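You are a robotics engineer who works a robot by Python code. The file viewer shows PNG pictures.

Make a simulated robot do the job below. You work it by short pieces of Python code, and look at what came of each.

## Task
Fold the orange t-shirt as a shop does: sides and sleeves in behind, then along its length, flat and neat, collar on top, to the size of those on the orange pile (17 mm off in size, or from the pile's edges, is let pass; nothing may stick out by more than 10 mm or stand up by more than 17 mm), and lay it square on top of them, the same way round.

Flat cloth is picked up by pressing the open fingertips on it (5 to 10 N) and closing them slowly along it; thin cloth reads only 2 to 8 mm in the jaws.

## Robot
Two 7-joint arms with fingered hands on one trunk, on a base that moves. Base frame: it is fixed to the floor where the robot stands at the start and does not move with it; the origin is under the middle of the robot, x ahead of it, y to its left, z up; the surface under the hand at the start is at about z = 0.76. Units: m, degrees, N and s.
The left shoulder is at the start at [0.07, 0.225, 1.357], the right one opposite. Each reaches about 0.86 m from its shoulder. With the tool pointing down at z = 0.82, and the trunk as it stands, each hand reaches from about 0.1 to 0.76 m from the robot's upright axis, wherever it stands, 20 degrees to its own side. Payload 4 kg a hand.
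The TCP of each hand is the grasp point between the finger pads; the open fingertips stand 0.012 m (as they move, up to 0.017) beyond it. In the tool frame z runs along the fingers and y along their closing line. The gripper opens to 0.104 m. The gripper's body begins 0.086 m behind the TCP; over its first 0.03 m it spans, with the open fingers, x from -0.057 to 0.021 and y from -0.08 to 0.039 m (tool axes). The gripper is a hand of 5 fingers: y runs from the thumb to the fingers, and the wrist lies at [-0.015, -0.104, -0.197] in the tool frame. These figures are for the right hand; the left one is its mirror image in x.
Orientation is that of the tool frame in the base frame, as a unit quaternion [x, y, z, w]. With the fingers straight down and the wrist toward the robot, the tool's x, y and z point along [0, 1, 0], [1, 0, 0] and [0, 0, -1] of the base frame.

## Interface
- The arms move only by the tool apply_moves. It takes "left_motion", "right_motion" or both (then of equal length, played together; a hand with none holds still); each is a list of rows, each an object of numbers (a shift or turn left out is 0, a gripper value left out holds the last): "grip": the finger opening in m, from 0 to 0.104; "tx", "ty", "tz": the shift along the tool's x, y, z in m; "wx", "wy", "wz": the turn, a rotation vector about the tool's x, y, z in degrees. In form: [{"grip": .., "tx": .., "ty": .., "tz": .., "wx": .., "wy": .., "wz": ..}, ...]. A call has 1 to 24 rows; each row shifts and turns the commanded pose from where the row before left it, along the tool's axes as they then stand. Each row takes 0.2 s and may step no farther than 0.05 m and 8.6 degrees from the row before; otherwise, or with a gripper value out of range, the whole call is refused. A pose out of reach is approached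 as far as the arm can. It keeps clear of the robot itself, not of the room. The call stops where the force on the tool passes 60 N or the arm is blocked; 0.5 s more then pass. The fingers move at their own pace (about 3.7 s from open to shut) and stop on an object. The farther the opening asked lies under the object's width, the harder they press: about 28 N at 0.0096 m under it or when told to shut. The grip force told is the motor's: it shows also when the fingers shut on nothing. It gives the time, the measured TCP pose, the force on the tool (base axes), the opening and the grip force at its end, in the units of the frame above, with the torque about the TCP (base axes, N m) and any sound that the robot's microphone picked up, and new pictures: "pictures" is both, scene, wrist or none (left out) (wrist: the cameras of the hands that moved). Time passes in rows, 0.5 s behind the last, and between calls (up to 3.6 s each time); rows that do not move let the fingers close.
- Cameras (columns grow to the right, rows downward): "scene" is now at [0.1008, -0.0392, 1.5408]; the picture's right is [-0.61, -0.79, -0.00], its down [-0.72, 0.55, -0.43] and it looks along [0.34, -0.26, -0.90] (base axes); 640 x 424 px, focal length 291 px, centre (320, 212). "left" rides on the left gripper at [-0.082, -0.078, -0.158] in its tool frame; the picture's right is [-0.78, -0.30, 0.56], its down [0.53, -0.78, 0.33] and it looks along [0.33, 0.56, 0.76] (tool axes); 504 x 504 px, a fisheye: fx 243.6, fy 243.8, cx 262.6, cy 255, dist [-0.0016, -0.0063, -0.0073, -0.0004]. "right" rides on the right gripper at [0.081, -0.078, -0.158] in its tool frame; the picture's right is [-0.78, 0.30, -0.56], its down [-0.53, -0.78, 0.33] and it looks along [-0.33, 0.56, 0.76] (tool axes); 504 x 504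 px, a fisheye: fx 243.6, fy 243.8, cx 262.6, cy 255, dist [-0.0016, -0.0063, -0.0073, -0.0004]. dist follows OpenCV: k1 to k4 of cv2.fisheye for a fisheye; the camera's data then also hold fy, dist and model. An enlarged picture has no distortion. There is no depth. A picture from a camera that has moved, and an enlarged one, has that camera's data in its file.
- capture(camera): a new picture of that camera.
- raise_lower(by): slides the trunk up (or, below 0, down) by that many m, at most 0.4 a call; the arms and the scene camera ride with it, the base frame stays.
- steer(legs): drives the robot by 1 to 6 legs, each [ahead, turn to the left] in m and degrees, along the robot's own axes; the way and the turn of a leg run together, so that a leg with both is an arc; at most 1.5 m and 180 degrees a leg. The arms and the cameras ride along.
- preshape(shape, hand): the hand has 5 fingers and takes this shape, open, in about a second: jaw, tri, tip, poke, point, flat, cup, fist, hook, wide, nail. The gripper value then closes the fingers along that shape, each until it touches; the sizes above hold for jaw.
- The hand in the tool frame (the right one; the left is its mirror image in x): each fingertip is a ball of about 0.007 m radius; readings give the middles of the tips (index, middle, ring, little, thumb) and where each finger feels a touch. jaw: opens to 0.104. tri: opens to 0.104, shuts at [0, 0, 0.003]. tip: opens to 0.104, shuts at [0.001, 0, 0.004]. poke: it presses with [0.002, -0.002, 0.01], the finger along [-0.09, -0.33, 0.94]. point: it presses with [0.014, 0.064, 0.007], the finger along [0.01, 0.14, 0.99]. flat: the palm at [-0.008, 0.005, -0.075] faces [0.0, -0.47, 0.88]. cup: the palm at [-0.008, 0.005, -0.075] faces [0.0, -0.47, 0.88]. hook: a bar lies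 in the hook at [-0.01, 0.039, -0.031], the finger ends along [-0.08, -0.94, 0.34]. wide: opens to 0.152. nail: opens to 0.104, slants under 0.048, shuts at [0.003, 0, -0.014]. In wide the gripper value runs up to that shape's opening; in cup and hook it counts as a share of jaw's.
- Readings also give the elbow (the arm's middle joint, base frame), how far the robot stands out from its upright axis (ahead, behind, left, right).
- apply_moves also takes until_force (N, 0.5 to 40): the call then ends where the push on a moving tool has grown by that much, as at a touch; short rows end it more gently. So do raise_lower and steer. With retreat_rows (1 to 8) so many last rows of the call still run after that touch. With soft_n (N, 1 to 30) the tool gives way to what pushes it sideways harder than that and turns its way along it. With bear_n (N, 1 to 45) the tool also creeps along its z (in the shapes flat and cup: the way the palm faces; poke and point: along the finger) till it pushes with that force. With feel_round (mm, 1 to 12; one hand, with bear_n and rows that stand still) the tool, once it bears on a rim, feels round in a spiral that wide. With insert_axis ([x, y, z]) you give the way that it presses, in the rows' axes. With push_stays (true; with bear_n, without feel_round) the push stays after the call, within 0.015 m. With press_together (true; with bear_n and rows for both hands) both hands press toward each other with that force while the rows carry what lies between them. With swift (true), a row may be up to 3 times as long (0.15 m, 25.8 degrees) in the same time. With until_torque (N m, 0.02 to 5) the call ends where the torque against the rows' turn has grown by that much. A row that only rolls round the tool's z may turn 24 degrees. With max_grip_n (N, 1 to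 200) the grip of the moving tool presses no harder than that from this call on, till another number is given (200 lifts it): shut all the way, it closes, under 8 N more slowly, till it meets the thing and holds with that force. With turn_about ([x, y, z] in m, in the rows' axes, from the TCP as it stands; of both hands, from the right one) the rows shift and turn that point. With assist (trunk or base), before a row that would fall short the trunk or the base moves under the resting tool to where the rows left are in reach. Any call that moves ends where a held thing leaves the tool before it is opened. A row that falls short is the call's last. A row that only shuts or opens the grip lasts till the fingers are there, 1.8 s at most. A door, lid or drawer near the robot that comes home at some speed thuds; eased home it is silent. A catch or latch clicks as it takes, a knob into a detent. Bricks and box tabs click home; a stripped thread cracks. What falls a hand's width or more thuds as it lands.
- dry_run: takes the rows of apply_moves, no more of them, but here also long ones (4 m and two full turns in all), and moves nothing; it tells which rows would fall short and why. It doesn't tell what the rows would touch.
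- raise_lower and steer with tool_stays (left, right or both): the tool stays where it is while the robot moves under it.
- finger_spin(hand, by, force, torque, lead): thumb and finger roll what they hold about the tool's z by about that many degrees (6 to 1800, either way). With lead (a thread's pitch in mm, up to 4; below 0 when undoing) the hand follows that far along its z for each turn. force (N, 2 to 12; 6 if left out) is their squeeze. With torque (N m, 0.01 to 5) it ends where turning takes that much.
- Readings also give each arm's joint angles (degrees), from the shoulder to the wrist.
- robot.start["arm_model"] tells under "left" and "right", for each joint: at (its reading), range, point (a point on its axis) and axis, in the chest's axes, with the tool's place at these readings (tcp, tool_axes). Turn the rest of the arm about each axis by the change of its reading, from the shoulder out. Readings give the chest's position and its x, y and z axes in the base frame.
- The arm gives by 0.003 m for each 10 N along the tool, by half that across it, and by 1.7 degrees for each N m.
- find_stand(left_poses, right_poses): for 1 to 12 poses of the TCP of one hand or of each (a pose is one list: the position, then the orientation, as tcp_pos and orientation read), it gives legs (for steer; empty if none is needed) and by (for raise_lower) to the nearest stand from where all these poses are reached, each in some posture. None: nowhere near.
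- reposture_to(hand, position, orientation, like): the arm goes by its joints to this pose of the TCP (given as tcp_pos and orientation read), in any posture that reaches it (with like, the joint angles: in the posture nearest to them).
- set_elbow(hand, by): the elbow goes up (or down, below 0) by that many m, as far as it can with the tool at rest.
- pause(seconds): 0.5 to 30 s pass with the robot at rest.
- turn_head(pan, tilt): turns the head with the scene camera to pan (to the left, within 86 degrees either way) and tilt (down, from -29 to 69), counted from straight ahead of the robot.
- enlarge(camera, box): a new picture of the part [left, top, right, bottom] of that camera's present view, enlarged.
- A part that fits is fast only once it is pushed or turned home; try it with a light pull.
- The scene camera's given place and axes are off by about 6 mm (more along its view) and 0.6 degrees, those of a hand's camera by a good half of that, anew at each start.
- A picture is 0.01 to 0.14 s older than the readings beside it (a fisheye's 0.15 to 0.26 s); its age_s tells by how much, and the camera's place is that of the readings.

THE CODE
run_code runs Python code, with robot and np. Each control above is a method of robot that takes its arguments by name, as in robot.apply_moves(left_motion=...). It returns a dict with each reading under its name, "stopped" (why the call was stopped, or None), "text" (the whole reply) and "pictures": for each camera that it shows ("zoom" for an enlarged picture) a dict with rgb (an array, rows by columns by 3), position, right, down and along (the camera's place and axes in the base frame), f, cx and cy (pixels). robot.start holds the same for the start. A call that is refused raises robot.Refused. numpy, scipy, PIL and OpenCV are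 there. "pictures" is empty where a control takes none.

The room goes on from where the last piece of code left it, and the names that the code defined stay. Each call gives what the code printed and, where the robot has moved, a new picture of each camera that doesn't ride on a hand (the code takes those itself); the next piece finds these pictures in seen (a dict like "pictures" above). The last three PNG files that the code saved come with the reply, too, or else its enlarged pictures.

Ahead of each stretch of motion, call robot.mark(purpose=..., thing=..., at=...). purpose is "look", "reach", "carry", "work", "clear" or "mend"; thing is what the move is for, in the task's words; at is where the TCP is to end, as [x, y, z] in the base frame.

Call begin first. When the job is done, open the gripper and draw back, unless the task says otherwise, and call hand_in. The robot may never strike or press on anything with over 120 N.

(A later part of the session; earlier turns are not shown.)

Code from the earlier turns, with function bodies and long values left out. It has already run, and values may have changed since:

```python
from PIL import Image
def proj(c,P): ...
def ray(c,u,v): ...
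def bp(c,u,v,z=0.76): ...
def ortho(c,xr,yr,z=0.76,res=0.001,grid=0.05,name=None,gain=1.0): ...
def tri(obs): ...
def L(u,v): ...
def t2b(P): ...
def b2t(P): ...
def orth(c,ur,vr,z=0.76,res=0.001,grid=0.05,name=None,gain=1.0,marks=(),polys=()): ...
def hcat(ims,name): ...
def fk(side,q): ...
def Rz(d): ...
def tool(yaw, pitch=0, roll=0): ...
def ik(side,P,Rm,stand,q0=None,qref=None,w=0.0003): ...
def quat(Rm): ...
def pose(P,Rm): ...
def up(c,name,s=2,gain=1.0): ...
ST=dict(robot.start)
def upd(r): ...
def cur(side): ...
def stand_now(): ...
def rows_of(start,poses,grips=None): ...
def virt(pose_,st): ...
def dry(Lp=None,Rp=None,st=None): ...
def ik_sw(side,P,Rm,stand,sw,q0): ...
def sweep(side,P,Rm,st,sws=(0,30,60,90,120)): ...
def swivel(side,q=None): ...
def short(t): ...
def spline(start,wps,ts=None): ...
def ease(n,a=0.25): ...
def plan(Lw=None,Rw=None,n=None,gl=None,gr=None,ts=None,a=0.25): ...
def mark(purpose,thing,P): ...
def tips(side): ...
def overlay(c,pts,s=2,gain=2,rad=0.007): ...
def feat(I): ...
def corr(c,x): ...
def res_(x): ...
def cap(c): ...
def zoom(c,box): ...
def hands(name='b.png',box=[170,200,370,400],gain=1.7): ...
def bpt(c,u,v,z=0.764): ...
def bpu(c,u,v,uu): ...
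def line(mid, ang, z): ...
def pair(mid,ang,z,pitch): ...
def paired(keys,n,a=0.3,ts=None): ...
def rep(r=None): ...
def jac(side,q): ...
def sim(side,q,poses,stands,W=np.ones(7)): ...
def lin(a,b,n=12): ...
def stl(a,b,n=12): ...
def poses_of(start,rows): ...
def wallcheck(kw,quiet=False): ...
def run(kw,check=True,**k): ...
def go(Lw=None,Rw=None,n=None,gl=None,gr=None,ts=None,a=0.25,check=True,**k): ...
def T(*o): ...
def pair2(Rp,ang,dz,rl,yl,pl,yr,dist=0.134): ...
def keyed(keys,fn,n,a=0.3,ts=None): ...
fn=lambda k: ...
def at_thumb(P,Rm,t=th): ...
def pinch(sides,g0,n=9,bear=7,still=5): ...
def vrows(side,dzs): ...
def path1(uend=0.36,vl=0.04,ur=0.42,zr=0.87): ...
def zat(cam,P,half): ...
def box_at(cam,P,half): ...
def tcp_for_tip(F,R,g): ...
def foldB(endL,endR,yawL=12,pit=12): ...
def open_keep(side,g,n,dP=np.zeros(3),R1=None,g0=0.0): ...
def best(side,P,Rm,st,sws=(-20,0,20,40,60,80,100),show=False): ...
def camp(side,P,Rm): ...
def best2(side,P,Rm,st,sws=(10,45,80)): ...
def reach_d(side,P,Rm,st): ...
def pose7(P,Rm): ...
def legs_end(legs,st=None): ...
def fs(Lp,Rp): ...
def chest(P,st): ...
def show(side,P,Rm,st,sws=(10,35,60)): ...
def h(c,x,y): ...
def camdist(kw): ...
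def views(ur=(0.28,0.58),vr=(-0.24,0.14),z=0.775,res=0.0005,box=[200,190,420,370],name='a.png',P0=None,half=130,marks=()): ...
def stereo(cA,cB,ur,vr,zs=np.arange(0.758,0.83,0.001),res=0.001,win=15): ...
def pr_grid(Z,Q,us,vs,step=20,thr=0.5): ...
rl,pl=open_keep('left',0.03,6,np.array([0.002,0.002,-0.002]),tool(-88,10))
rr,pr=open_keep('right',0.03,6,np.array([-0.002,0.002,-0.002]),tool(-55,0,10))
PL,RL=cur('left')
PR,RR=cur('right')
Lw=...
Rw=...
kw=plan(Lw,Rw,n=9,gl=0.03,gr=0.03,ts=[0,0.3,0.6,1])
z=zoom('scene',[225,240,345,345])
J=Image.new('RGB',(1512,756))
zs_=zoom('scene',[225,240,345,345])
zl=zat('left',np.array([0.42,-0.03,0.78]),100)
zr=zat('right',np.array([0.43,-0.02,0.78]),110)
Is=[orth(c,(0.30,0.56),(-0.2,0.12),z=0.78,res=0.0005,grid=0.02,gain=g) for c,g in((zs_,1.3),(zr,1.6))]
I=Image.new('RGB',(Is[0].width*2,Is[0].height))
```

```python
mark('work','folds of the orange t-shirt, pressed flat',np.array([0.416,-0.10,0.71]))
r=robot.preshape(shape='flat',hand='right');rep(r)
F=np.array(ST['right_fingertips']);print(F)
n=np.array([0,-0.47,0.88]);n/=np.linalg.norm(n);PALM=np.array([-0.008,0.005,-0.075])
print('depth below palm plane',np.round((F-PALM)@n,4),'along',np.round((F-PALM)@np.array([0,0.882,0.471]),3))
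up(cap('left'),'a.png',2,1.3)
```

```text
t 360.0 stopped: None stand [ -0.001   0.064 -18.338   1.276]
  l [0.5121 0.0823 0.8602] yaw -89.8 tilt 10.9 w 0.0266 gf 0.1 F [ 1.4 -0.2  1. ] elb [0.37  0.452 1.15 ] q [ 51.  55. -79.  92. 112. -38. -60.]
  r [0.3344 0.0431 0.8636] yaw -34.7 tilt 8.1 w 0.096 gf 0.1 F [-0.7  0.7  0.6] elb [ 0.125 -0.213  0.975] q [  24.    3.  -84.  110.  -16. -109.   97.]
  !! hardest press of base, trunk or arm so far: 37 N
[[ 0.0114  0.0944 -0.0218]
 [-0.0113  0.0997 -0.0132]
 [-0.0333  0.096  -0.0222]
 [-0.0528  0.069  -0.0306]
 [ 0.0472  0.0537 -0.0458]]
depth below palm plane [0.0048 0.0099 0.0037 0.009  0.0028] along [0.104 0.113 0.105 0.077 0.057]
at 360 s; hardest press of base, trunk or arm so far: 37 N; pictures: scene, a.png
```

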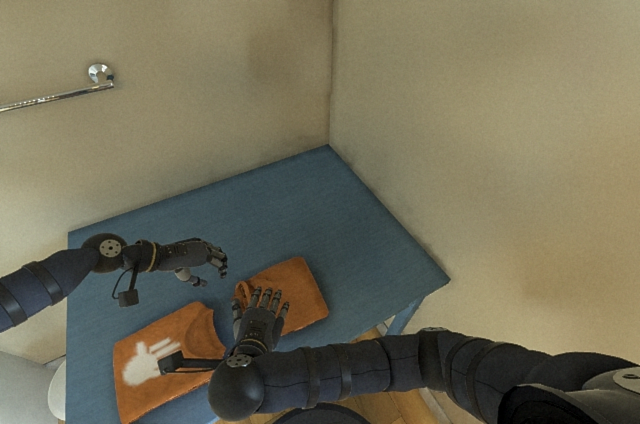

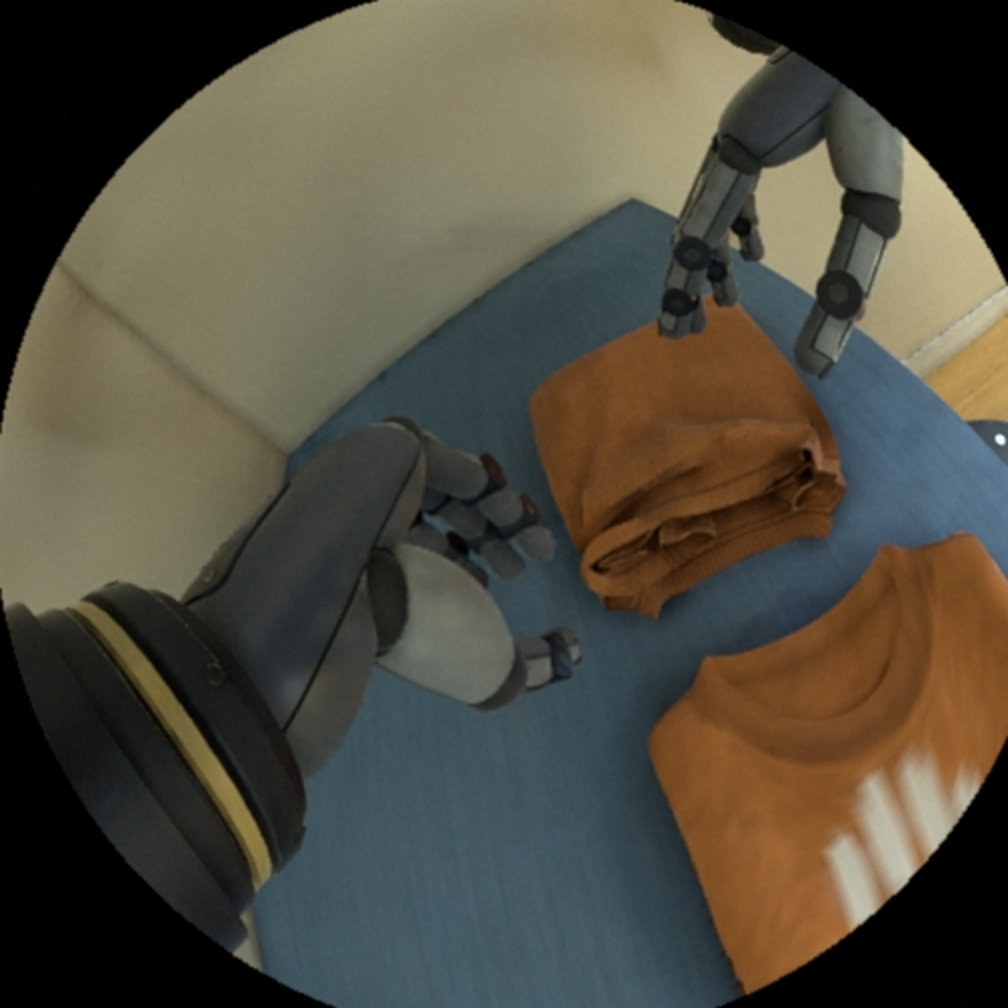

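```python
def palm_pose(Pp,Rm,side='right'):
    pm=PALM*np.array([1 if side=='right' else -1,1,1]);return (np.array(Pp,float)-Rm@pm,Rm)
Rf=tool(0,29)
Rw=[palm_pose([0.37,-0.04,0.88],tool(-12,22,3)),palm_pose([0.385,-0.092,0.835],Rf),palm_pose([0.385,-0.095,0.805],Rf)]
kw=plan(None,Rw,n=12,ts=[0,0.4,0.78,1])
for P,Rm in poses_of(cur('right'),kw['right_motion']):print(np.round((P+F@Rm.T)[:,2].min(),3),end=' ')
print(robot.dry_run(**kw)['text'][:300]);print(wallcheck(kw))
r=run(kw)
r=robot.apply_moves(right_motion=[{}]*7,bear_n=15);rep(r)
P,Rm=cur('right');print('palm',P+Rm@PALM,np.round(tips('right'),3),ST.get('right_touch'))
up(zat('left',np.array([0.42,-0.06,0.78]),100),'a.png',2,1.3)
z=zoom('scene',[225,240,345,345]);up(z,'b.png',2,1.3)
```

```text
0.878 0.876 0.872 0.867 0.859 0.851 0.843 0.833 0.82 0.807 0.8 0.797 every row is in reach
right fingertips at the last pose, as now bent (base frame): [[0.434, -0.238, 0.803], [0.435, -0.262, 0.798], [0.42, -0.28, 0.804], [0.388, -0.29, 0.798], [0.402, -0.188, 0.805]]
  pred elbow min v -0.353 z 0.976, wrist min v -0.102 [  34.   25. -102.   89.  -45.  -60.  110.]
True
  pred elbow min v -0.353 z 0.976, wrist min v -0.102 [  34.   25. -102.   89.  -45.  -60.  110.]
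t 362.9 stopped: None stand [ -0.001   0.064 -18.343   1.276]
  l [0.5122 0.0823 0.8602] yaw -89.8 tilt 10.8 w 0.0266 gf 0.0 F [ 1.8 -0.2  0.5] elb [0.37  0.452 1.15 ] q [ 51.  55. -79.  92. 112. -38. -60.]
  r [ 0.4173 -0.0869  0.7374] yaw 0.2 tilt 28.9 w 0.0 gf 0.2 F [0.6 0.2 1.9] elb [ 0.114 -0.343  1.019] q [  34.   25. -101.   89.  -45.  -59.  109.]
  !! hardest press of base, trunk or arm so far: 37 N
t 364.7 stopped: None stand [ -0.001   0.064 -18.343   1.276]
  l [0.5119 0.0824 0.8603] yaw -89.8 tilt 10.8 w 0.0266 gf 0.0 F [ 1.6 -0.1  0.6] elb [0.37  0.452 1.15 ] q [ 51.  55. -79.  92. 112. -38. -60.]
  r [ 0.4178 -0.0869  0.716 ] yaw 0.2 tilt 29.1 w 0.096 gf 0.1 F [ 0.5 -1.1  3.5] elb [ 0.113 -0.331  1.011] q [  32.   24. -101.   84.  -48.  -57.  112.]
  !! hardest press of base, trunk or arm so far: 37 N
palm [ 0.3857 -0.0948  0.784 ] [[ 0.49  -0.074  0.79 ]
 [ 0.501 -0.098  0.785]
 [ 0.492 -0.119  0.785]
 [ 0.467 -0.141  0.785]
 [ 0.445 -0.047  0.785]] [None, [-0.0149, 0.0063, 0.01], [-0.0303, 0.0025, 0.0069], None, None]
at 365 s; hardest press of base, trunk or arm so far: 37 N; pictures: scene, a.png, b.png
```

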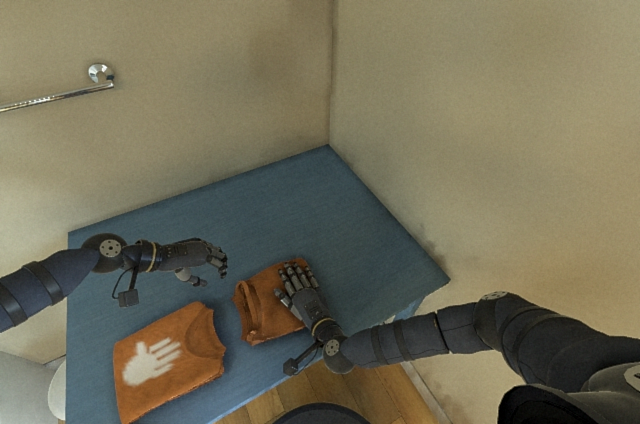

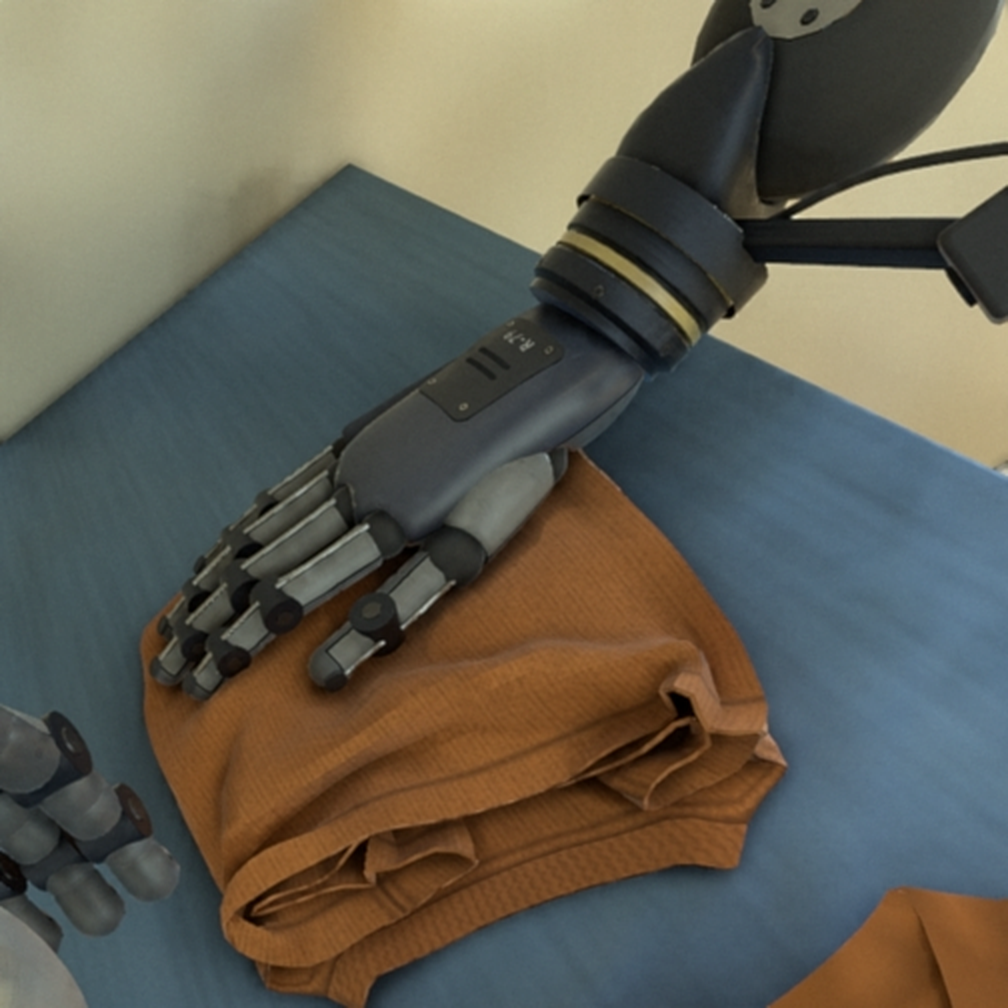

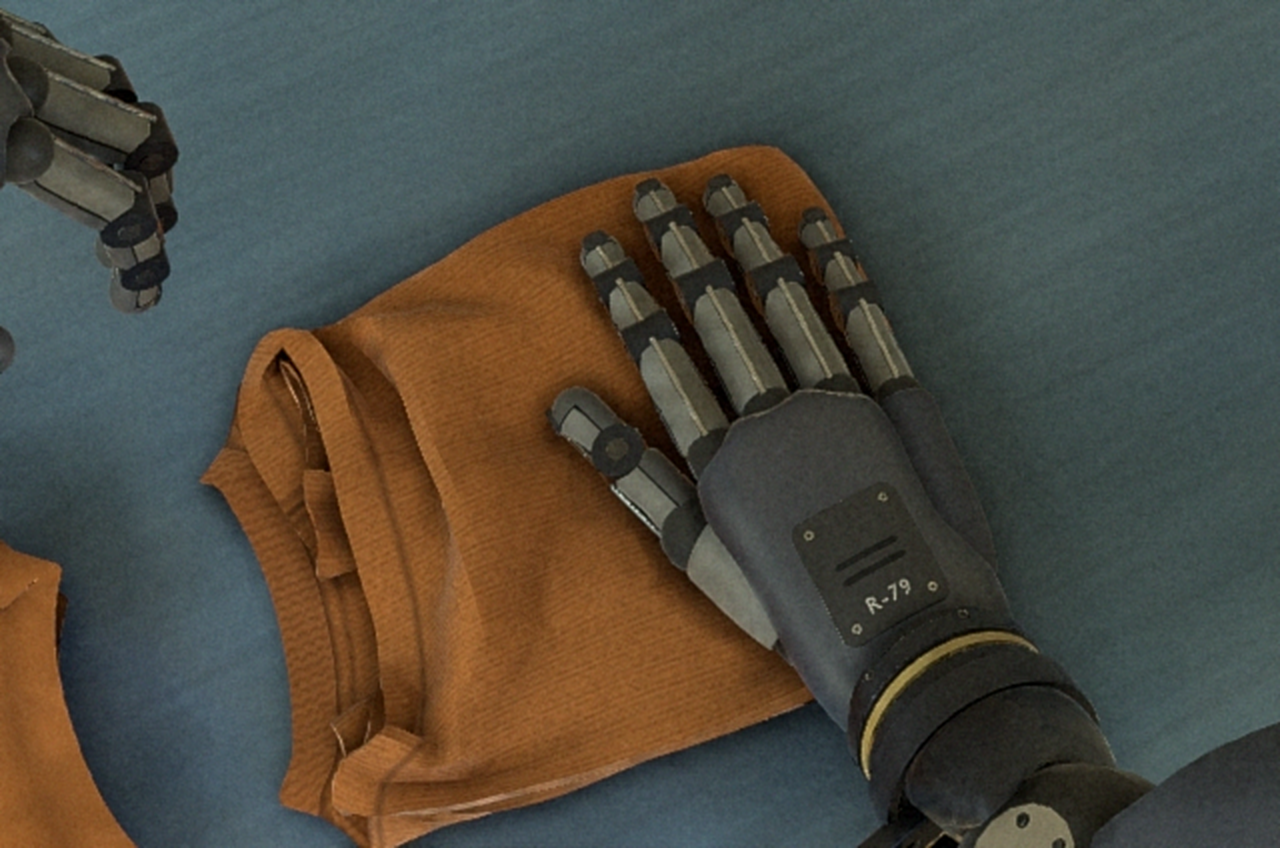

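```python
r=robot.apply_moves(right_motion=[{}]*7,bear_n=15);rep(r)
P,Rm=cur('right');print('palm',P+Rm@PALM,np.round(tips('right'),3),ST.get('right_touch'),ST.get('right_mean force'),ST['right_torque'])
up(zat('left',np.array([0.42,-0.06,0.78]),100),'a.png',2,1.3)
```

```text
t 366.9 stopped: None stand [ -0.002   0.064 -18.343   1.276]
  l [0.5111 0.0824 0.8606] yaw -89.8 tilt 10.8 w 0.0266 gf 0.0 F [ 1.7 -0.   0.7] elb [0.37  0.452 1.15 ] q [ 51.  55. -79.  92. 112. -38. -60.]
  r [ 0.4184 -0.0857  0.7095] yaw -0.1 tilt 29.4 w 0.0 gf 0.1 F [-1.2 -1.7 14. ] elb [ 0.112 -0.326  1.008] q [  32.   23. -101.   82.  -49.  -56.  114.]
  !! hardest press of base, trunk or arm so far: 37 N
palm [ 0.3859 -0.0941  0.7773] [[ 0.49  -0.073  0.778]
 [ 0.502 -0.098  0.779]
 [ 0.492 -0.119  0.778]
 [ 0.467 -0.142  0.779]
 [ 0.445 -0.045  0.778]] [None, [-0.0149, 0.0063, 0.01], [-0.0303, 0.0025, 0.0069], None, None] [-0.89, -1.08, 10.08] [0.34, 0.14, 0.16]
at 367 s; hardest press of base, trunk or arm so far: 37 N; pictures: scene, a.png
```

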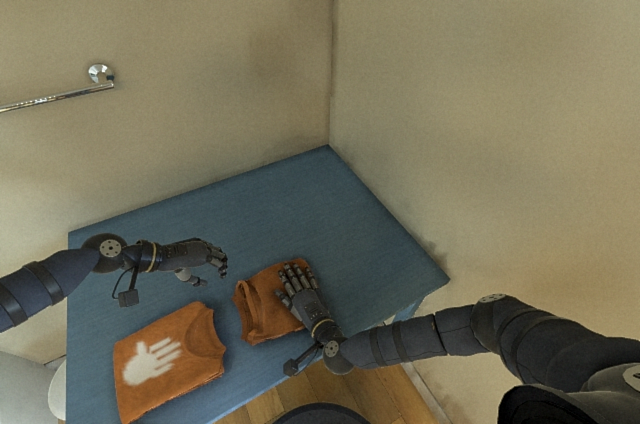

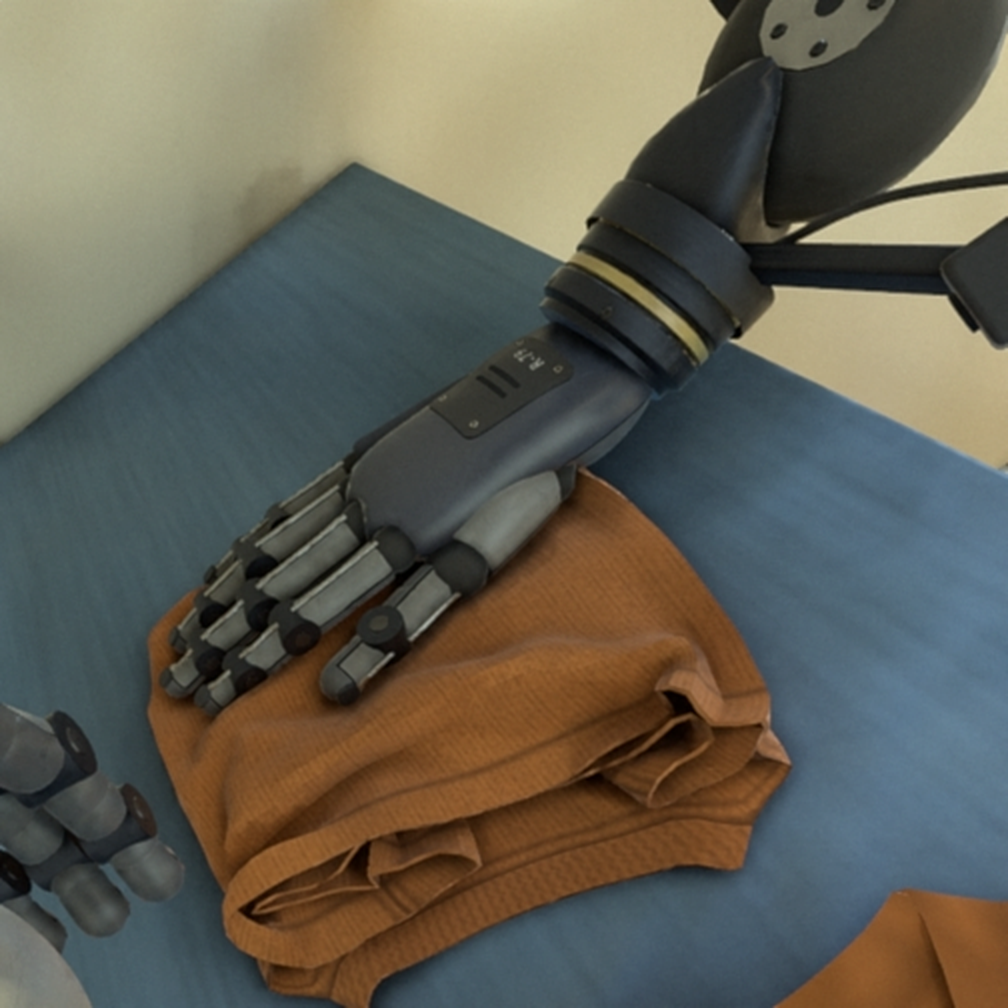

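```python
Rw=[palm_pose([0.386,-0.092,0.81],Rf),palm_pose([0.386,-0.06,0.835],Rf),palm_pose([0.388,0.0,0.83],Rf)]
r=go(None,Rw,n=7)
zs_=zoom('scene',[225,240,345,345]);up(zs_,'b.png',2,1.3)
zl=zat('left',np.array([0.42,-0.06,0.78]),100);up(zl,'a.png',2,1.3)
Z,Q,us,vs=stereo(zs_,zl,(0.33,0.53),(-0.17,0.09));pr_grid(Z,Q,us,vs,step=14,thr=0.4)
```

```text
pred elbow min v -0.340 z 0.997, wrist min v -0.101 [  31.   14. -100.   88.  -41.  -67.  100.]
t 368.6 stopped: None stand [ -0.      0.064 -18.343   1.276]
  l [0.5122 0.0823 0.8607] yaw -89.8 tilt 10.8 w 0.0266 gf 0.0 F [1.2 1.1 0.1] elb [0.37  0.452 1.151] q [ 51.  55. -79.  92. 112. -38. -60.]
  r [0.4204 0.0071 0.7554] yaw -0.2 tilt 29.0 w 0.0 gf 0.1 F [ 1.  -2.   0.8] elb [ 0.133 -0.276  0.995] q [  31.   13. -100.   87.  -41.  -67.  101.]
  !! hardest press of base, trunk or arm so far: 37 N
   u\v  0.08  0.07  0.05  0.04  0.03  0.01 -0.00 -0.02 -0.03 -0.04 -0.06 -0.07 -0.09 -0.10 -0.11 -0.13 -0.14 -0.16 -0.17
 0.523     .     .     .     .    62     .    11     .     .    19    23    20    16    27    17     8    -2    37    35
 0.509     .     .     .    20    21     .     .     .     .     .     .     .    41    31    21    20    18    16     .
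 0.495     .     .     .    11    22    23    69    68     .    61    15     .    54    44    26    23    18    18    41
 0.481    32     .     .    53     .     .    21     .     7     .    18     .     .    68    57     .    19    19     .
 0.467    18     .     .    19    22    25    26    -2    52     .     .     .     .     .     .     .     .    18     .
 0.453     .    27     .    18    21    57    31    63     .     .    31     .     .     .     .     .     .    18     .
 0.439     .    -1     .    17    17     .    59    64    45    42    25     .     .     .     .     .     .     .    67
 0.425    -1    -1    67     9     8    44     .    64     .    43    -2     .     .     .     .     .     .     .    48
 0.411    -2    -1    -1    -2     .     .     .     .     .    16     2     .     .     .     .     .    17    17    -2
 0.397     0     0     .    40     .     .     .     .     .     .     .     .     .     .     .     .    18     0    54
 0.383     .    47     .     .     .     .     .    15     .     5     .     .     .     .     .     .     .     .    37
 0.369     .     .     .    37     .     .    31     .    36    38     .     .     .     .    48     .    12    12    65
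 0.355     .     .     7     .    24     .     .     .    40    37    14     .     .     .     .    16    16    19    33
 0.341     .     .     .     6     .     .     .     .    61    26     .    39     .     .     .    18    18    19    39
at 369 s; hardest press of base, trunk or arm so far: 37 N; pictures: scene, b.png, a.png
```

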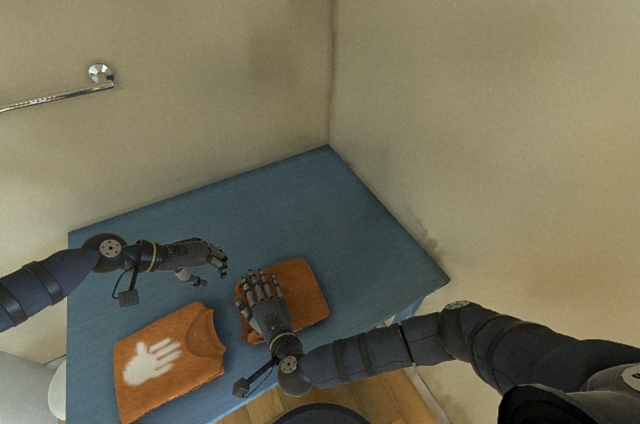

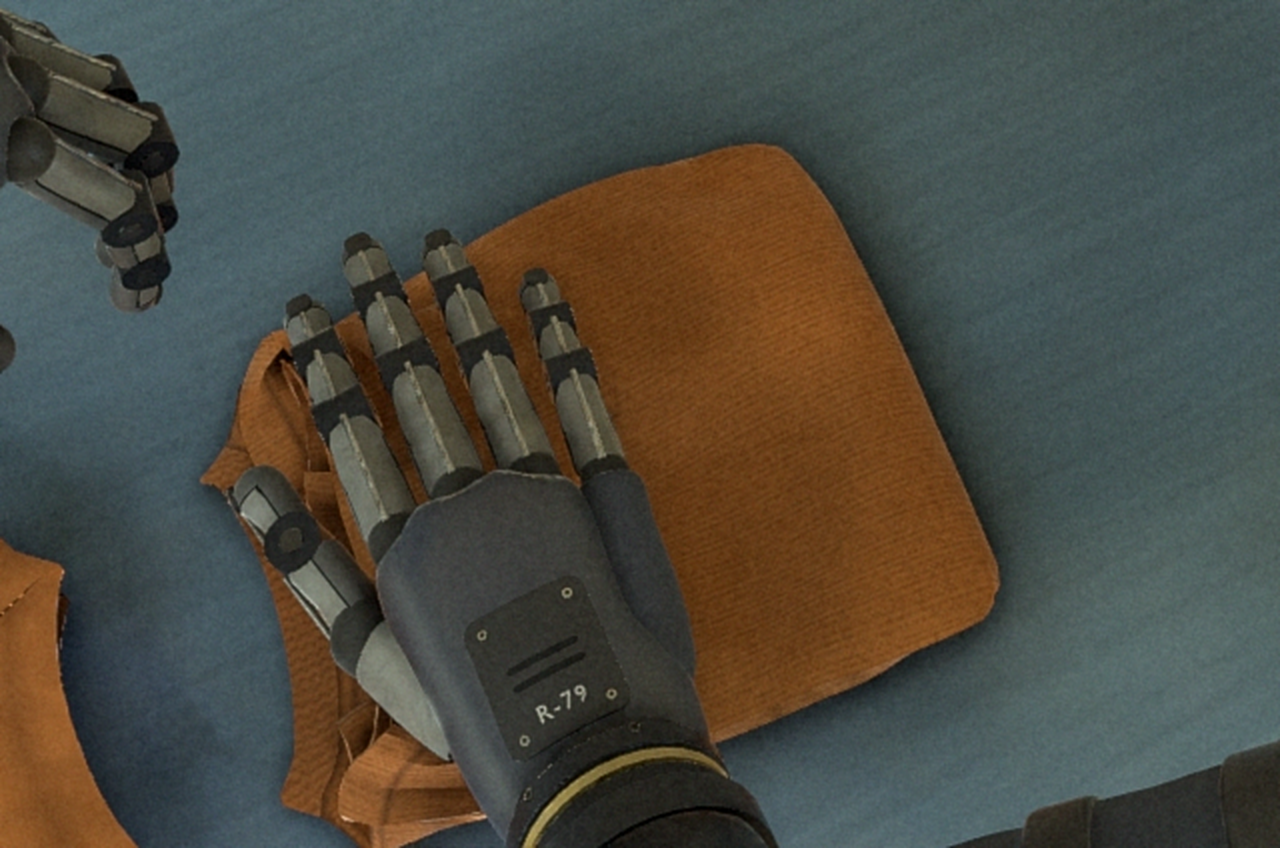

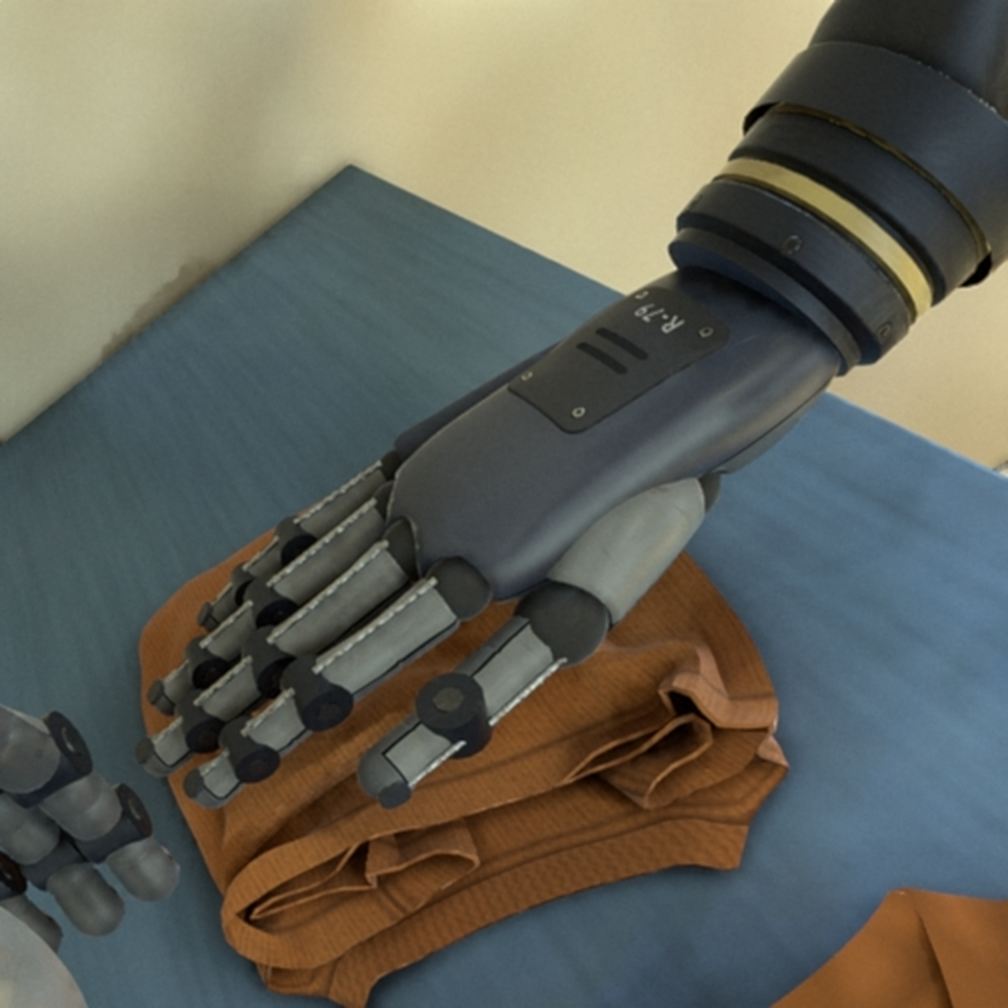

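```python
r=go(None,[palm_pose([0.388,0.0,0.784],Rf)],n=4)
r=robot.apply_moves(right_motion=[{}]*7,bear_n=15);rep(r)
P,Rm=cur('right');print('palm',P+Rm@PALM)
r=go(None,[palm_pose([0.388,0.0,0.81],Rf),palm_pose([0.385,-0.06,0.87],tool(4,24)),palm_pose([0.40,-0.16,0.93],tool(14,14))],n=10)
zs_=zoom('scene',[225,240,345,345]);up(zs_,'b.png',2,1.3)
zl=zat('left',np.array([0.42,-0.04,0.78]),90);up(zl,'a.png',2,1.3)
Z,Q,us,vs=stereo(zs_,zl,(0.33,0.53),(-0.17,0.09));pr_grid(Z,Q,us,vs,step=14,thr=0.4)
orth(zs_,(0.30,0.56),(-0.2,0.12),z=0.775,res=0.0004,grid=0.02,gain=1.3,name='c.png')
```

```text
pred elbow min v -0.273 z 0.988, wrist min v -0.007 [  29.   10. -101.   77.  -45.  -63.  108.]
t 369.8 stopped: None stand [ -0.001   0.064 -18.338   1.276]
  l [0.5119 0.0821 0.8608] yaw -89.8 tilt 10.8 w 0.0266 gf 0.0 F [1.3 1.1 0.2] elb [0.37  0.452 1.151] q [ 51.  55. -79.  92. 112. -38. -60.]
  r [0.4195 0.0084 0.7162] yaw -0.0 tilt 28.8 w 0.0 gf 0.0 F [ 1.2 -1.2  1.9] elb [ 0.127 -0.259  0.986] q [  28.   11. -100.   77.  -46.  -62.  107.]
  !! hardest press of base, trunk or arm so far: 37 N
t 371.7 stopped: None stand [ -0.002   0.064 -18.343   1.276]
  l [0.5111 0.0821 0.8611] yaw -89.8 tilt 10.8 w 0.0266 gf 0.0 F [1.2 1.  0.2] elb [0.37  0.452 1.15 ] q [ 51.  55. -79.  92. 112. -38. -60.]
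  r [0.4197 0.0101 0.708 ] yaw -0.0 tilt 29.0 w 0.0 gf 0.0 F [-1.5  0.8 14.7] elb [ 0.126 -0.253  0.984] q [  28.   10. -100.   75.  -47.  -61.  109.]
  !! hardest press of base, trunk or arm so far: 37 N
palm [0.3878 0.0013 0.7759]
  pred elbow min v -0.444 z 0.985, wrist min v -0.200 [  55.   45. -100.  115.   -2.  -45.   76.]
Traceback (most recent call last):
  File "code173", line 4, in <module>
    r=go(None,[palm_pose([0.388,0.0,0.81],Rf),palm_pose([0.385,-0.06,0.87],tool(4,24)),palm_pose([0.40,-0.16,0.93],tool(14,14))],n=10)
  File "code32", line 20, in go
    return run(plan(Lw,Rw,n,gl,gr,ts,a),check,**k)
  File "code32", line 17, in run
    if not wallcheck(kw):raise RuntimeError('wall')
                         ^^^^^^^^^^^^^^^^^^^^^^^^^^
RuntimeError: wall
at 372 s; hardest press of base, trunk or arm so far: 37 N; pictures: scene
```

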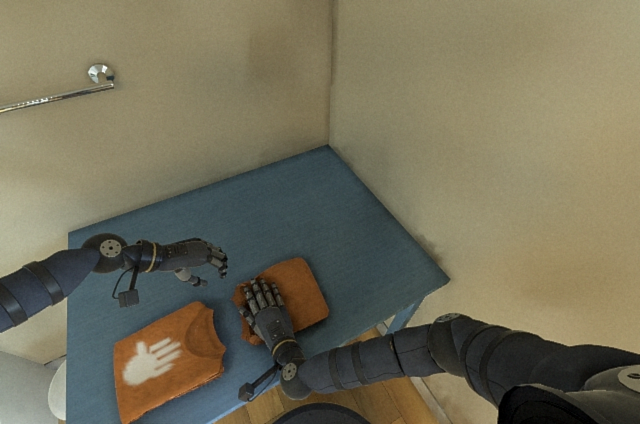

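```python
print(swivel('right'),swivel('left'))
for hd in(-18,-5,10):
    st=(0,0.064,hd,1.276);print('=====',hd)
    for v,z in((-0.145,0.776),(0.09,1.0),(0.32,0.83)):
        if (hd==-18 and v>0.3):continue
        show('right',[0.495,v,z],tool(90,0),st,(20,50,80))
        show('left',[0.352,v,z],tool(-90,0),st,(50,80))
```

```text
52.55777973709707 90.4457984141106
===== -18
right [ 0.495 -0.145  0.776] [  0.     0.06 -18.     1.28] d 0.601 wrist [ 0.51 -0.25  0.97] in chest [ 0.58 -0.14 -0.3 ]
     20 [ 38.   2. -26.  48.  54. -85. -94.] e 0.000 [ 0.2  -0.24  1.03] [ 0.29 -0.23 -0.25] m 25
     50 [ 46.  11. -54.  48.  81. -73. -90.] e 0.000 [ 0.21 -0.29  1.06] [ 0.31 -0.27 -0.22] m 34
     80 [ 57.  15. -84.  48. 109. -61. -91.] e 0.000 [ 0.24 -0.32  1.1 ] [ 0.34 -0.29 -0.17] m 38
left [ 0.352 -0.145  0.776] [  0.     0.06 -18.     1.28] d 0.483 wrist [ 0.37 -0.04  0.97] in chest [ 0.38  0.01 -0.3 ]
     50 [ 34.  16. -74.  89.  40. -49.  -5.] e 0.000 [0.33 0.27 1.01] [ 0.25  0.29 -0.27] m 39
     80 [  55.   16. -102.   89.   43.  -35.   19.] e 0.000 [0.41 0.25 1.09] [ 0.33  0.3  -0.19] m 39
right [0.495 0.09  1.   ] [  0.     0.06 -18.     1.28] d 0.543 wrist [ 0.51 -0.01  1.2 ] in chest [ 0.51  0.08 -0.08]
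     20 [ 48. -15. -40.  72.  54. -95. -51.] e 0.000 [ 0.26 -0.15  1.08] [ 0.31 -0.13 -0.2 ] m 8
     50 [ 61.  -5. -62.  72.  77. -78. -43.] e 0.000 [ 0.29 -0.22  1.13] [ 0.36 -0.18 -0.15] m 18
     80 [ 77.  -0. -86.  72. 101. -61. -43.] e 0.000 [ 0.31 -0.25  1.21] [ 0.39 -0.2  -0.07] m 23
left [0.352 0.09  1.   ] [  0.     0.06 -18.     1.28] d 0.252 wrist [0.37 0.19 1.2 ] in chest [ 0.31  0.24 -0.08]
     50 [ 13.  45. -22. 141.  67. -85. -14.] e 0.000 [0.28 0.45 1.05] [ 0.14  0.45 -0.23] m 3
     80 [ 46.  67. -62. 141.  72. -57.  -3.] e 0.000 [0.33 0.5  1.18] [ 0.18  0.52 -0.1 ] m 3
===== -5
right [ 0.495 -0.145  0.776] [ 0.    0.06 -5.    1.28] d 0.557 wrist [ 0.51 -0.25  0.97] in chest [ 0.54 -0.27 -0.3 ]
     20 [ 26.  13. -12.  67.  54. -89. -89.] e 0.000 [ 0.2  -0.25  0.99] [ 0.23 -0.29 -0.28] m 26
     50 [ 33.  27. -40.  67.  78. -74. -82.] e 0.000 [ 0.21 -0.32  1.03] [ 0.25 -0.36 -0.24] m 41
     80 [ 49.  36. -74.  67. 103. -57. -82.] e 0.000 [ 0.25 -0.36  1.1 ] [ 0.28 -0.4  -0.18] m 58
left [ 0.352 -0.145  0.776] [ 0.    0.06 -5.    1.28] d 0.523 wrist [ 0.37 -0.04  0.97] in chest [ 0.37 -0.07 -0.3 ]
     50 [ 39.   2. -81.  78.  48. -48. -15.] e 0.000 [0.3  0.26 1.02] [ 0.28  0.22 -0.26] m 25
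     80 [  57.    1. -106.   78.   56.  -33.    4.] e 0.000 [0.36 0.25 1.09] [ 0.34  0.21 -0.18] m 24
right [0.495 0.09  1.   ] [ 0.    0.06 -5.    1.28] d 0.491 wrist [ 0.51 -0.01  1.2 ] in chest [ 0.51 -0.03 -0.08]
     20 [ 42.  -2. -33.  87.  54. -98. -44.] e 0.000 [ 0.28 -0.16  1.04] [ 0.3  -0.2  -0.23] m 17
     50 [ 56.  12. -56.  87.  75. -79. -35.] e 0.000 [ 0.32 -0.24  1.1 ] [ 0.35 -0.28 -0.17] m 35
     80 [ 76.  19. -84.  87.  95. -58. -33.] e 0.000 [ 0.35 -0.28  1.2 ] [ 0.38 -0.31 -0.08] m 42
left [0.352 0.09  1.   ] [ 0.    0.06 -5.    1.28] d 0.302 wrist [0.37 0.19 1.2 ] in chest [ 0.35  0.16 -0.08]
     50 [ 33.  36. -43. 131.  68. -84. -15.] e 0.000 [0.27 0.45 1.06] [ 0.23  0.41 -0.22] m 13
     80 [ 65.  49. -80. 131.  76. -57.  -6.] e 0.000 [0.32 0.5  1.18] [ 0.28  0.46 -0.09] m 13
right [0.495 0.32  0.83 ] [ 0.    0.06 -5.    1.28] d 0.648 wrist [0.51 0.22 1.03] in chest [ 0.49  0.2  -0.25]
     20 [  60.  -37. -100.    8.  114.  -45.  -67.] e 0.001 [0.28 0.03 1.15] [ 0.29 -0.01 -0.13] m -14
     50 [  63.  -38. -137.    8.  155.  -43.  -69.] e 0.001 [0.28 0.03 1.15] [ 0.29 -0.01 -0.13] m -15
     80 [  64.  -40. -169.    8. -170.  -43.  -73.] e 0.001 [0.28 0.03 1.15] [ 0.29 -0.01 -0.13] m -22
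left [0.352 0.32  0.83 ] [ 0.    0.06 -5.    1.28] d 0.399 wrist [0.37 0.42 1.03] in chest [ 0.33  0.39 -0.25]
     50 [-14.  37.   5. 110.  73. -86. -76.] e 0.000 [0.06 0.48 1.02] [ 0.03  0.42 -0.26] m 29
     80 [-10.  60. -16. 110.  88. -61. -72.] e 0.000 [0.1  0.57 1.11] [ 0.06  0.51 -0.17] m 34
===== 10
right [ 0.495 -0.145  0.776] [ 0.    0.06 10.    1.28] d 0.514 wrist [ 0.51 -0.25  0.97] in chest [ 0.45 -0.4  -0.3 ]
     20 [ 10.  18.   9.  81.  53. -94. -89.] e 0.000 [ 0.2  -0.24  0.97] [ 0.14 -0.33 -0.3 ] m 21
     50 [ 11.  37. -15.  81.  75. -76. -80.] e 0.000 [ 0.21 -0.32  1.02] [ 0.14 -0.42 -0.26] m 39
     80 [ 25.  53. -49.  81.  97. -56. -79.] e 0.000 [ 0.25 -0.38  1.09] [ 0.17 -0.48 -0.19] m 59
left [ 0.352 -0.145  0.776] [ 0.    0.06 10.    1.28] d 0.566 wrist [ 0.37 -0.04  0.97] in chest [ 0.34 -0.17 -0.3 ]
     50 [ 41. -13. -88.  63.  57. -47. -28.] e 0.000 [0.25 0.24 1.04] [ 0.28  0.13 -0.24] m 10
     80 [  56.  -16. -110.   63.   75.  -32.  -17.] e 0.000 [0.3  0.24 1.1 ] [ 0.33  0.12 -0.18] m 7
right [0.495 0.09  1.   ] [ 0.    0.06 10.    1.28] d 0.430 wrist [ 0.51 -0.01  1.2 ] in chest [ 0.49 -0.17 -0.08]
     20 [  33.   11.  -20.  103.   54. -102.  -38.] e 0.000 [ 0.31 -0.17  1.01] [ 0.26 -0.28 -0.26] m 13
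     50 [ 46.  30. -45. 103.  73. -81. -27.] e 0.000 [ 0.35 -0.26  1.08] [ 0.29 -0.38 -0.19] m 34
     80 [ 71.  41. -79. 103.  89. -57. -24.] e 0.000 [ 0.39 -0.3   1.19] [ 0.32 -0.43 -0.08] m 41
left [0.352 0.09  1.   ] [ 0.    0.06 10.    1.28] d 0.362 wrist [0.37 0.19 1.2 ] in chest [ 0.38  0.06 -0.08]
     50 [ 46.  22. -58. 119.  71. -83. -21.] e 0.000 [0.24 0.45 1.07] [ 0.3   0.33 -0.21] m 25
     80 [ 72.  30. -86. 119.  83. -57. -15.] e 0.000 [0.28 0.49 1.19] [ 0.35  0.37 -0.09] m 25
right [0.495 0.32  0.83 ] [ 0.    0.06 10.    1.28] d 0.595 wrist [0.51 0.22 1.03] in chest [ 0.53  0.06 -0.25]
     20 [ 41. -13. -42.  51.  44. -62. -46.] e 0.000 [ 0.31 -0.02  1.05] [ 0.29 -0.14 -0.23] m 10
     50 [ 51.  -6. -68.  51.  66. -52. -37.] e 0.000 [ 0.35 -0.05  1.08] [ 0.33 -0.17 -0.2 ] m 17
     80 [ 63.  -4. -94.  51.  90. -39. -33.] e 0.000 [ 0.39 -0.05  1.13] [ 0.36 -0.18 -0.15] m 19
left [0.352 0.32  0.83 ] [ 0.    0.06 10.    1.28] d 0.438 wrist [0.37 0.42 1.03] in chest [ 0.42  0.29 -0.25]
     50 [ 12.  38. -26. 101.  75. -83. -74.] e 0.000 [0.07 0.5  1.02] [ 0.14  0.42 -0.26] m 32
     80 [ 34.  54. -62. 101.  92. -60. -71.] e 0.000 [0.11 0.57 1.11] [ 0.19  0.48 -0.17] m 43
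at 372 s; hardest press of base, trunk or arm so far: 37 N; pictures: none, as the robot has not moved
```

```python
Rw=[palm_pose([0.390,0.0,0.81],Rf),palm_pose([0.43,-0.035,0.865],tool(4,22)),palm_pose([0.52,-0.16,0.94],tool(30,8))]
kw=plan(None,Rw,n=12);print(robot.dry_run(**kw)['text'][:200]);print(wallcheck(kw))
print(np.round([np.min(np.linalg.norm((P+F@Rm.T)[:,None]-np.array(tips('left'))[None],axis=2)) for P,Rm in poses_of(cur('right'),kw['right_motion'])],3))
```

```text
every row is in reach
right fingertips at the last pose, as now bent (base frame): [[0.527, -0.292, 0.897], [0.541, -0.313, 0.894], [0.537, -0.335, 0.897], [0.517, -0.362, 0.906], [0.48, -0.272, 0.913
  pred elbow min v -0.405 z 0.985, wrist min v -0.229 [  79.   30. -116.   89.   41.  -18.   48.]
False
[0.093 0.08  0.064 0.05  0.042 0.053 0.073 0.096 0.118 0.137 0.149 0.154]
at 372 s; hardest press of base, trunk or arm so far: 37 N; pictures: scene
```

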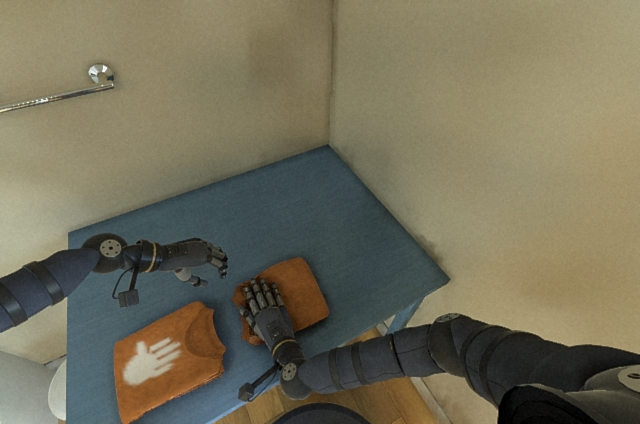

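```python
mark('reach','folded end of the orange t-shirt',np.array([0.495,-0.145,0.83]))
r=go(None,[palm_pose([0.390,0.0,0.81],Rf),palm_pose([0.41,-0.03,0.855],tool(2,24))],n=5)
r=robot.set_elbow(hand='right',by=-0.05);rep(r);print(swivel('right'))
Rw=[palm_pose([0.47,-0.10,0.895],tool(14,15)),palm_pose([0.52,-0.16,0.925],tool(30,6))]
kw=plan(None,Rw,n=9);print(robot.dry_run(**kw)['text'][:200]);print(wallcheck(kw))
```

```text
pred elbow min v -0.313 z 0.986, wrist min v -0.042 [ 36.  19. -96.  95. -30. -62.  92.]
t 373.5 stopped: None stand [ -0.      0.064 -18.338   1.276]
  l [0.512  0.0822 0.8607] yaw -89.8 tilt 10.8 w 0.0266 gf 0.1 F [-0.4  0.5  0.2] elb [0.37  0.452 1.151] q [ 51.  55. -79.  92. 112. -38. -60.]
  r [ 0.4364 -0.0225  0.7786] yaw 2.1 tilt 23.6 w 0.0 gf 0.1 F [-0.6  0.4 -0.6] elb [ 0.141 -0.311  1.015] q [ 35.  19. -96.  94. -30. -62.  92.]
  !! hardest press of base, trunk or arm so far: 37 N
t 374.8 stopped: None stand [ -0.      0.064 -18.338   1.277]
  l [0.5122 0.0822 0.8606] yaw -89.8 tilt 10.8 w 0.0266 gf 0.0 F [0.7 0.7 0.9] elb [0.37  0.452 1.151] q [ 51.  55. -79.  92. 112. -38. -60.]
  r [ 0.4364 -0.0228  0.7782] yaw 2.2 tilt 23.6 w 0.0 gf 0.1 F [0.1 0.1 1.1] elb [ 0.058 -0.272  0.968] q [ 15.  16. -70.  94. -37. -51.  72.]
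  !! hardest press of base, trunk or arm so far: 37 N
32.06806018945567
every row is in reach
right fingertips at the last pose, as now bent (base frame): [[0.525, -0.291, 0.885], [0.539, -0.312, 0.881], [0.533, -0.334, 0.884], [0.515, -0.361, 0.894], [0.478, -0.271, 0.90
  pred elbow min v -0.403 z 0.971, wrist min v -0.227 [ 60.  33. -90.  87.  51. -31.  19.]
False
at 375 s; hardest press of base, trunk or arm so far: 37 N; pictures: scene
```

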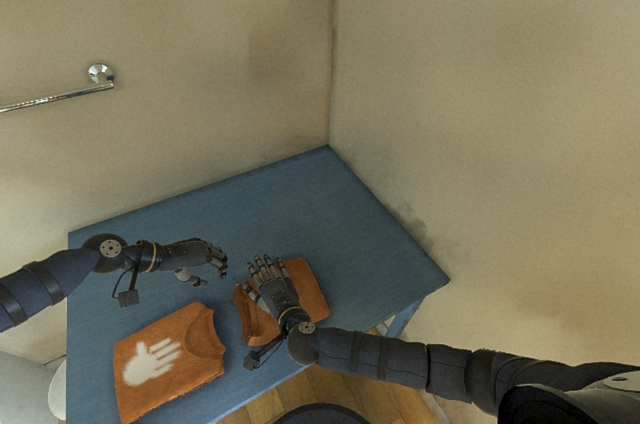

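```python
def body_pts(side,P,Rm,shape='jaw',g=0.04):
    sx=1 if side=='right' else -1
    if shape=='flat':
        pts=[(0.011,0.1,-0.02,.008),(-0.011,0.105,-0.016,.008),(-0.05,0.075,-0.035,.008),(0.047,0.055,-0.046,.01),(0.03,0.01,-0.075,.018),(-0.015,0.05,-0.055,.03)]
    else:
        y=g/2+0.007;pts=[(0.006,y,0.003,.008),(-0.028,y,0,.008),(-0.043,y,-0.02,.008),(0,-y,0.002,.009),(0.008,y+0.02,-0.045,.012),(-0.035,y+0.02,-0.045,.012),(0,-y-0.02,-0.04,.013),(0.005,-0.04,-0.075,.02)]
    pts+=[(-0.015,0.01,-0.09,.038),(-0.015,-0.03,-0.115,.038),(-0.015,-0.06,-0.14,.04),(-0.015,-0.104,-0.197,.05),(0.085,-0.085,-0.167,.024),(0.05,-0.08,-0.16,.012)]
    A=np.array(pts);return P+(A[:,:3]*[sx,1,1])@Rm.T,A[:,3]
def clear(kw,shl='jaw',shr='jaw',gl=0.04,gr=0.04):
    n=len(kw.get('left_motion') or kw.get('right_motion'))
    a=poses_of(cur('left'),kw['left_motion']) if 'left_motion' in kw else [cur('left')]*n
    b=poses_of(cur('right'),kw['right_motion']) if 'right_motion' in kw else [cur('right')]*n
    o=[]
    for x,y in zip(a,b):
        A,ra=body_pts('left',*x,shl,gl);B,rb=body_pts('right',*y,shr,gr)
        o.append((np.linalg.norm(A[:,None]-B[None],axis=2)-ra[:,None]-rb[None]).min())
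    return np.round(o,3)
Rw=[(np.array([0.505,-0.055,0.82]),tool(8,16)),(np.array([0.575,-0.085,0.848]),tool(35,4)),(np.array([0.535,-0.135,0.85]),tool(68,0)),(np.array([0.50,-0.155,0.85]),tool(90,0))]
PL,RL=cur('left')
Lw=[(PL+[-0.005,0.012,0.003],RL),(PL+[-0.05,0.03,0.005],tool(-90,6,-2)),(np.array([0.39,0.08,0.865]),tool(-90,3)),(np.array([0.36,0.03,0.86]),tool(-90,0))]
kw=plan(Lw,Rw,n=18,ts=[0,0.25,0.52,0.78,1],gl=0.05);print(robot.dry_run(**kw)['text'][:200]);print(wallcheck(kw));print(clear(kw,shr='flat'))
```

```text
Traceback (most recent call last):
  File "code177", line 21, in <module>
    kw=plan(Lw,Rw,n=18,ts=[0,0.25,0.52,0.78,1],gl=0.05);print(robot.dry_run(**kw)['text'][:200]);print(wallcheck(kw));print(clear(kw,shr='flat'))
  File "code13", line 30, in plan
    raise ValueError('too long')
ValueError: too long
at 375 s; hardest press of base, trunk or arm so far: 37 N; pictures: none, as the robot has not moved
```

```python
kw=plan(Lw,Rw,ts=[0,0.22,0.5,0.77,1],gl=0.05,a=0.15);print(len(kw['left_motion']),robot.dry_run(**kw)['text'][:200]);print(wallcheck(kw));print(clear(kw,shr='flat'))
```

```text
19 every row is in reach
left fingertips at the last pose, as now bent (base frame): [[0.335, -0.113, 0.856], [0.351, -0.118, 0.856], [0.367, -0.124, 0.86], [0.38, -0.131, 0.872], [0.356, -0.073, 0.857]]
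  pred elbow min v -0.352 z 0.969, wrist min v -0.259 [ 62.  20. -81.  60. 106. -66. -81.]
True
[0.033 0.029 0.031 0.045 0.046 0.053 0.067 0.085 0.1   0.109 0.114 0.116 0.116 0.112 0.106 0.098 0.089 0.082 0.08 ]
at 375 s; hardest press of base, trunk or arm so far: 37 N; pictures: scene
```

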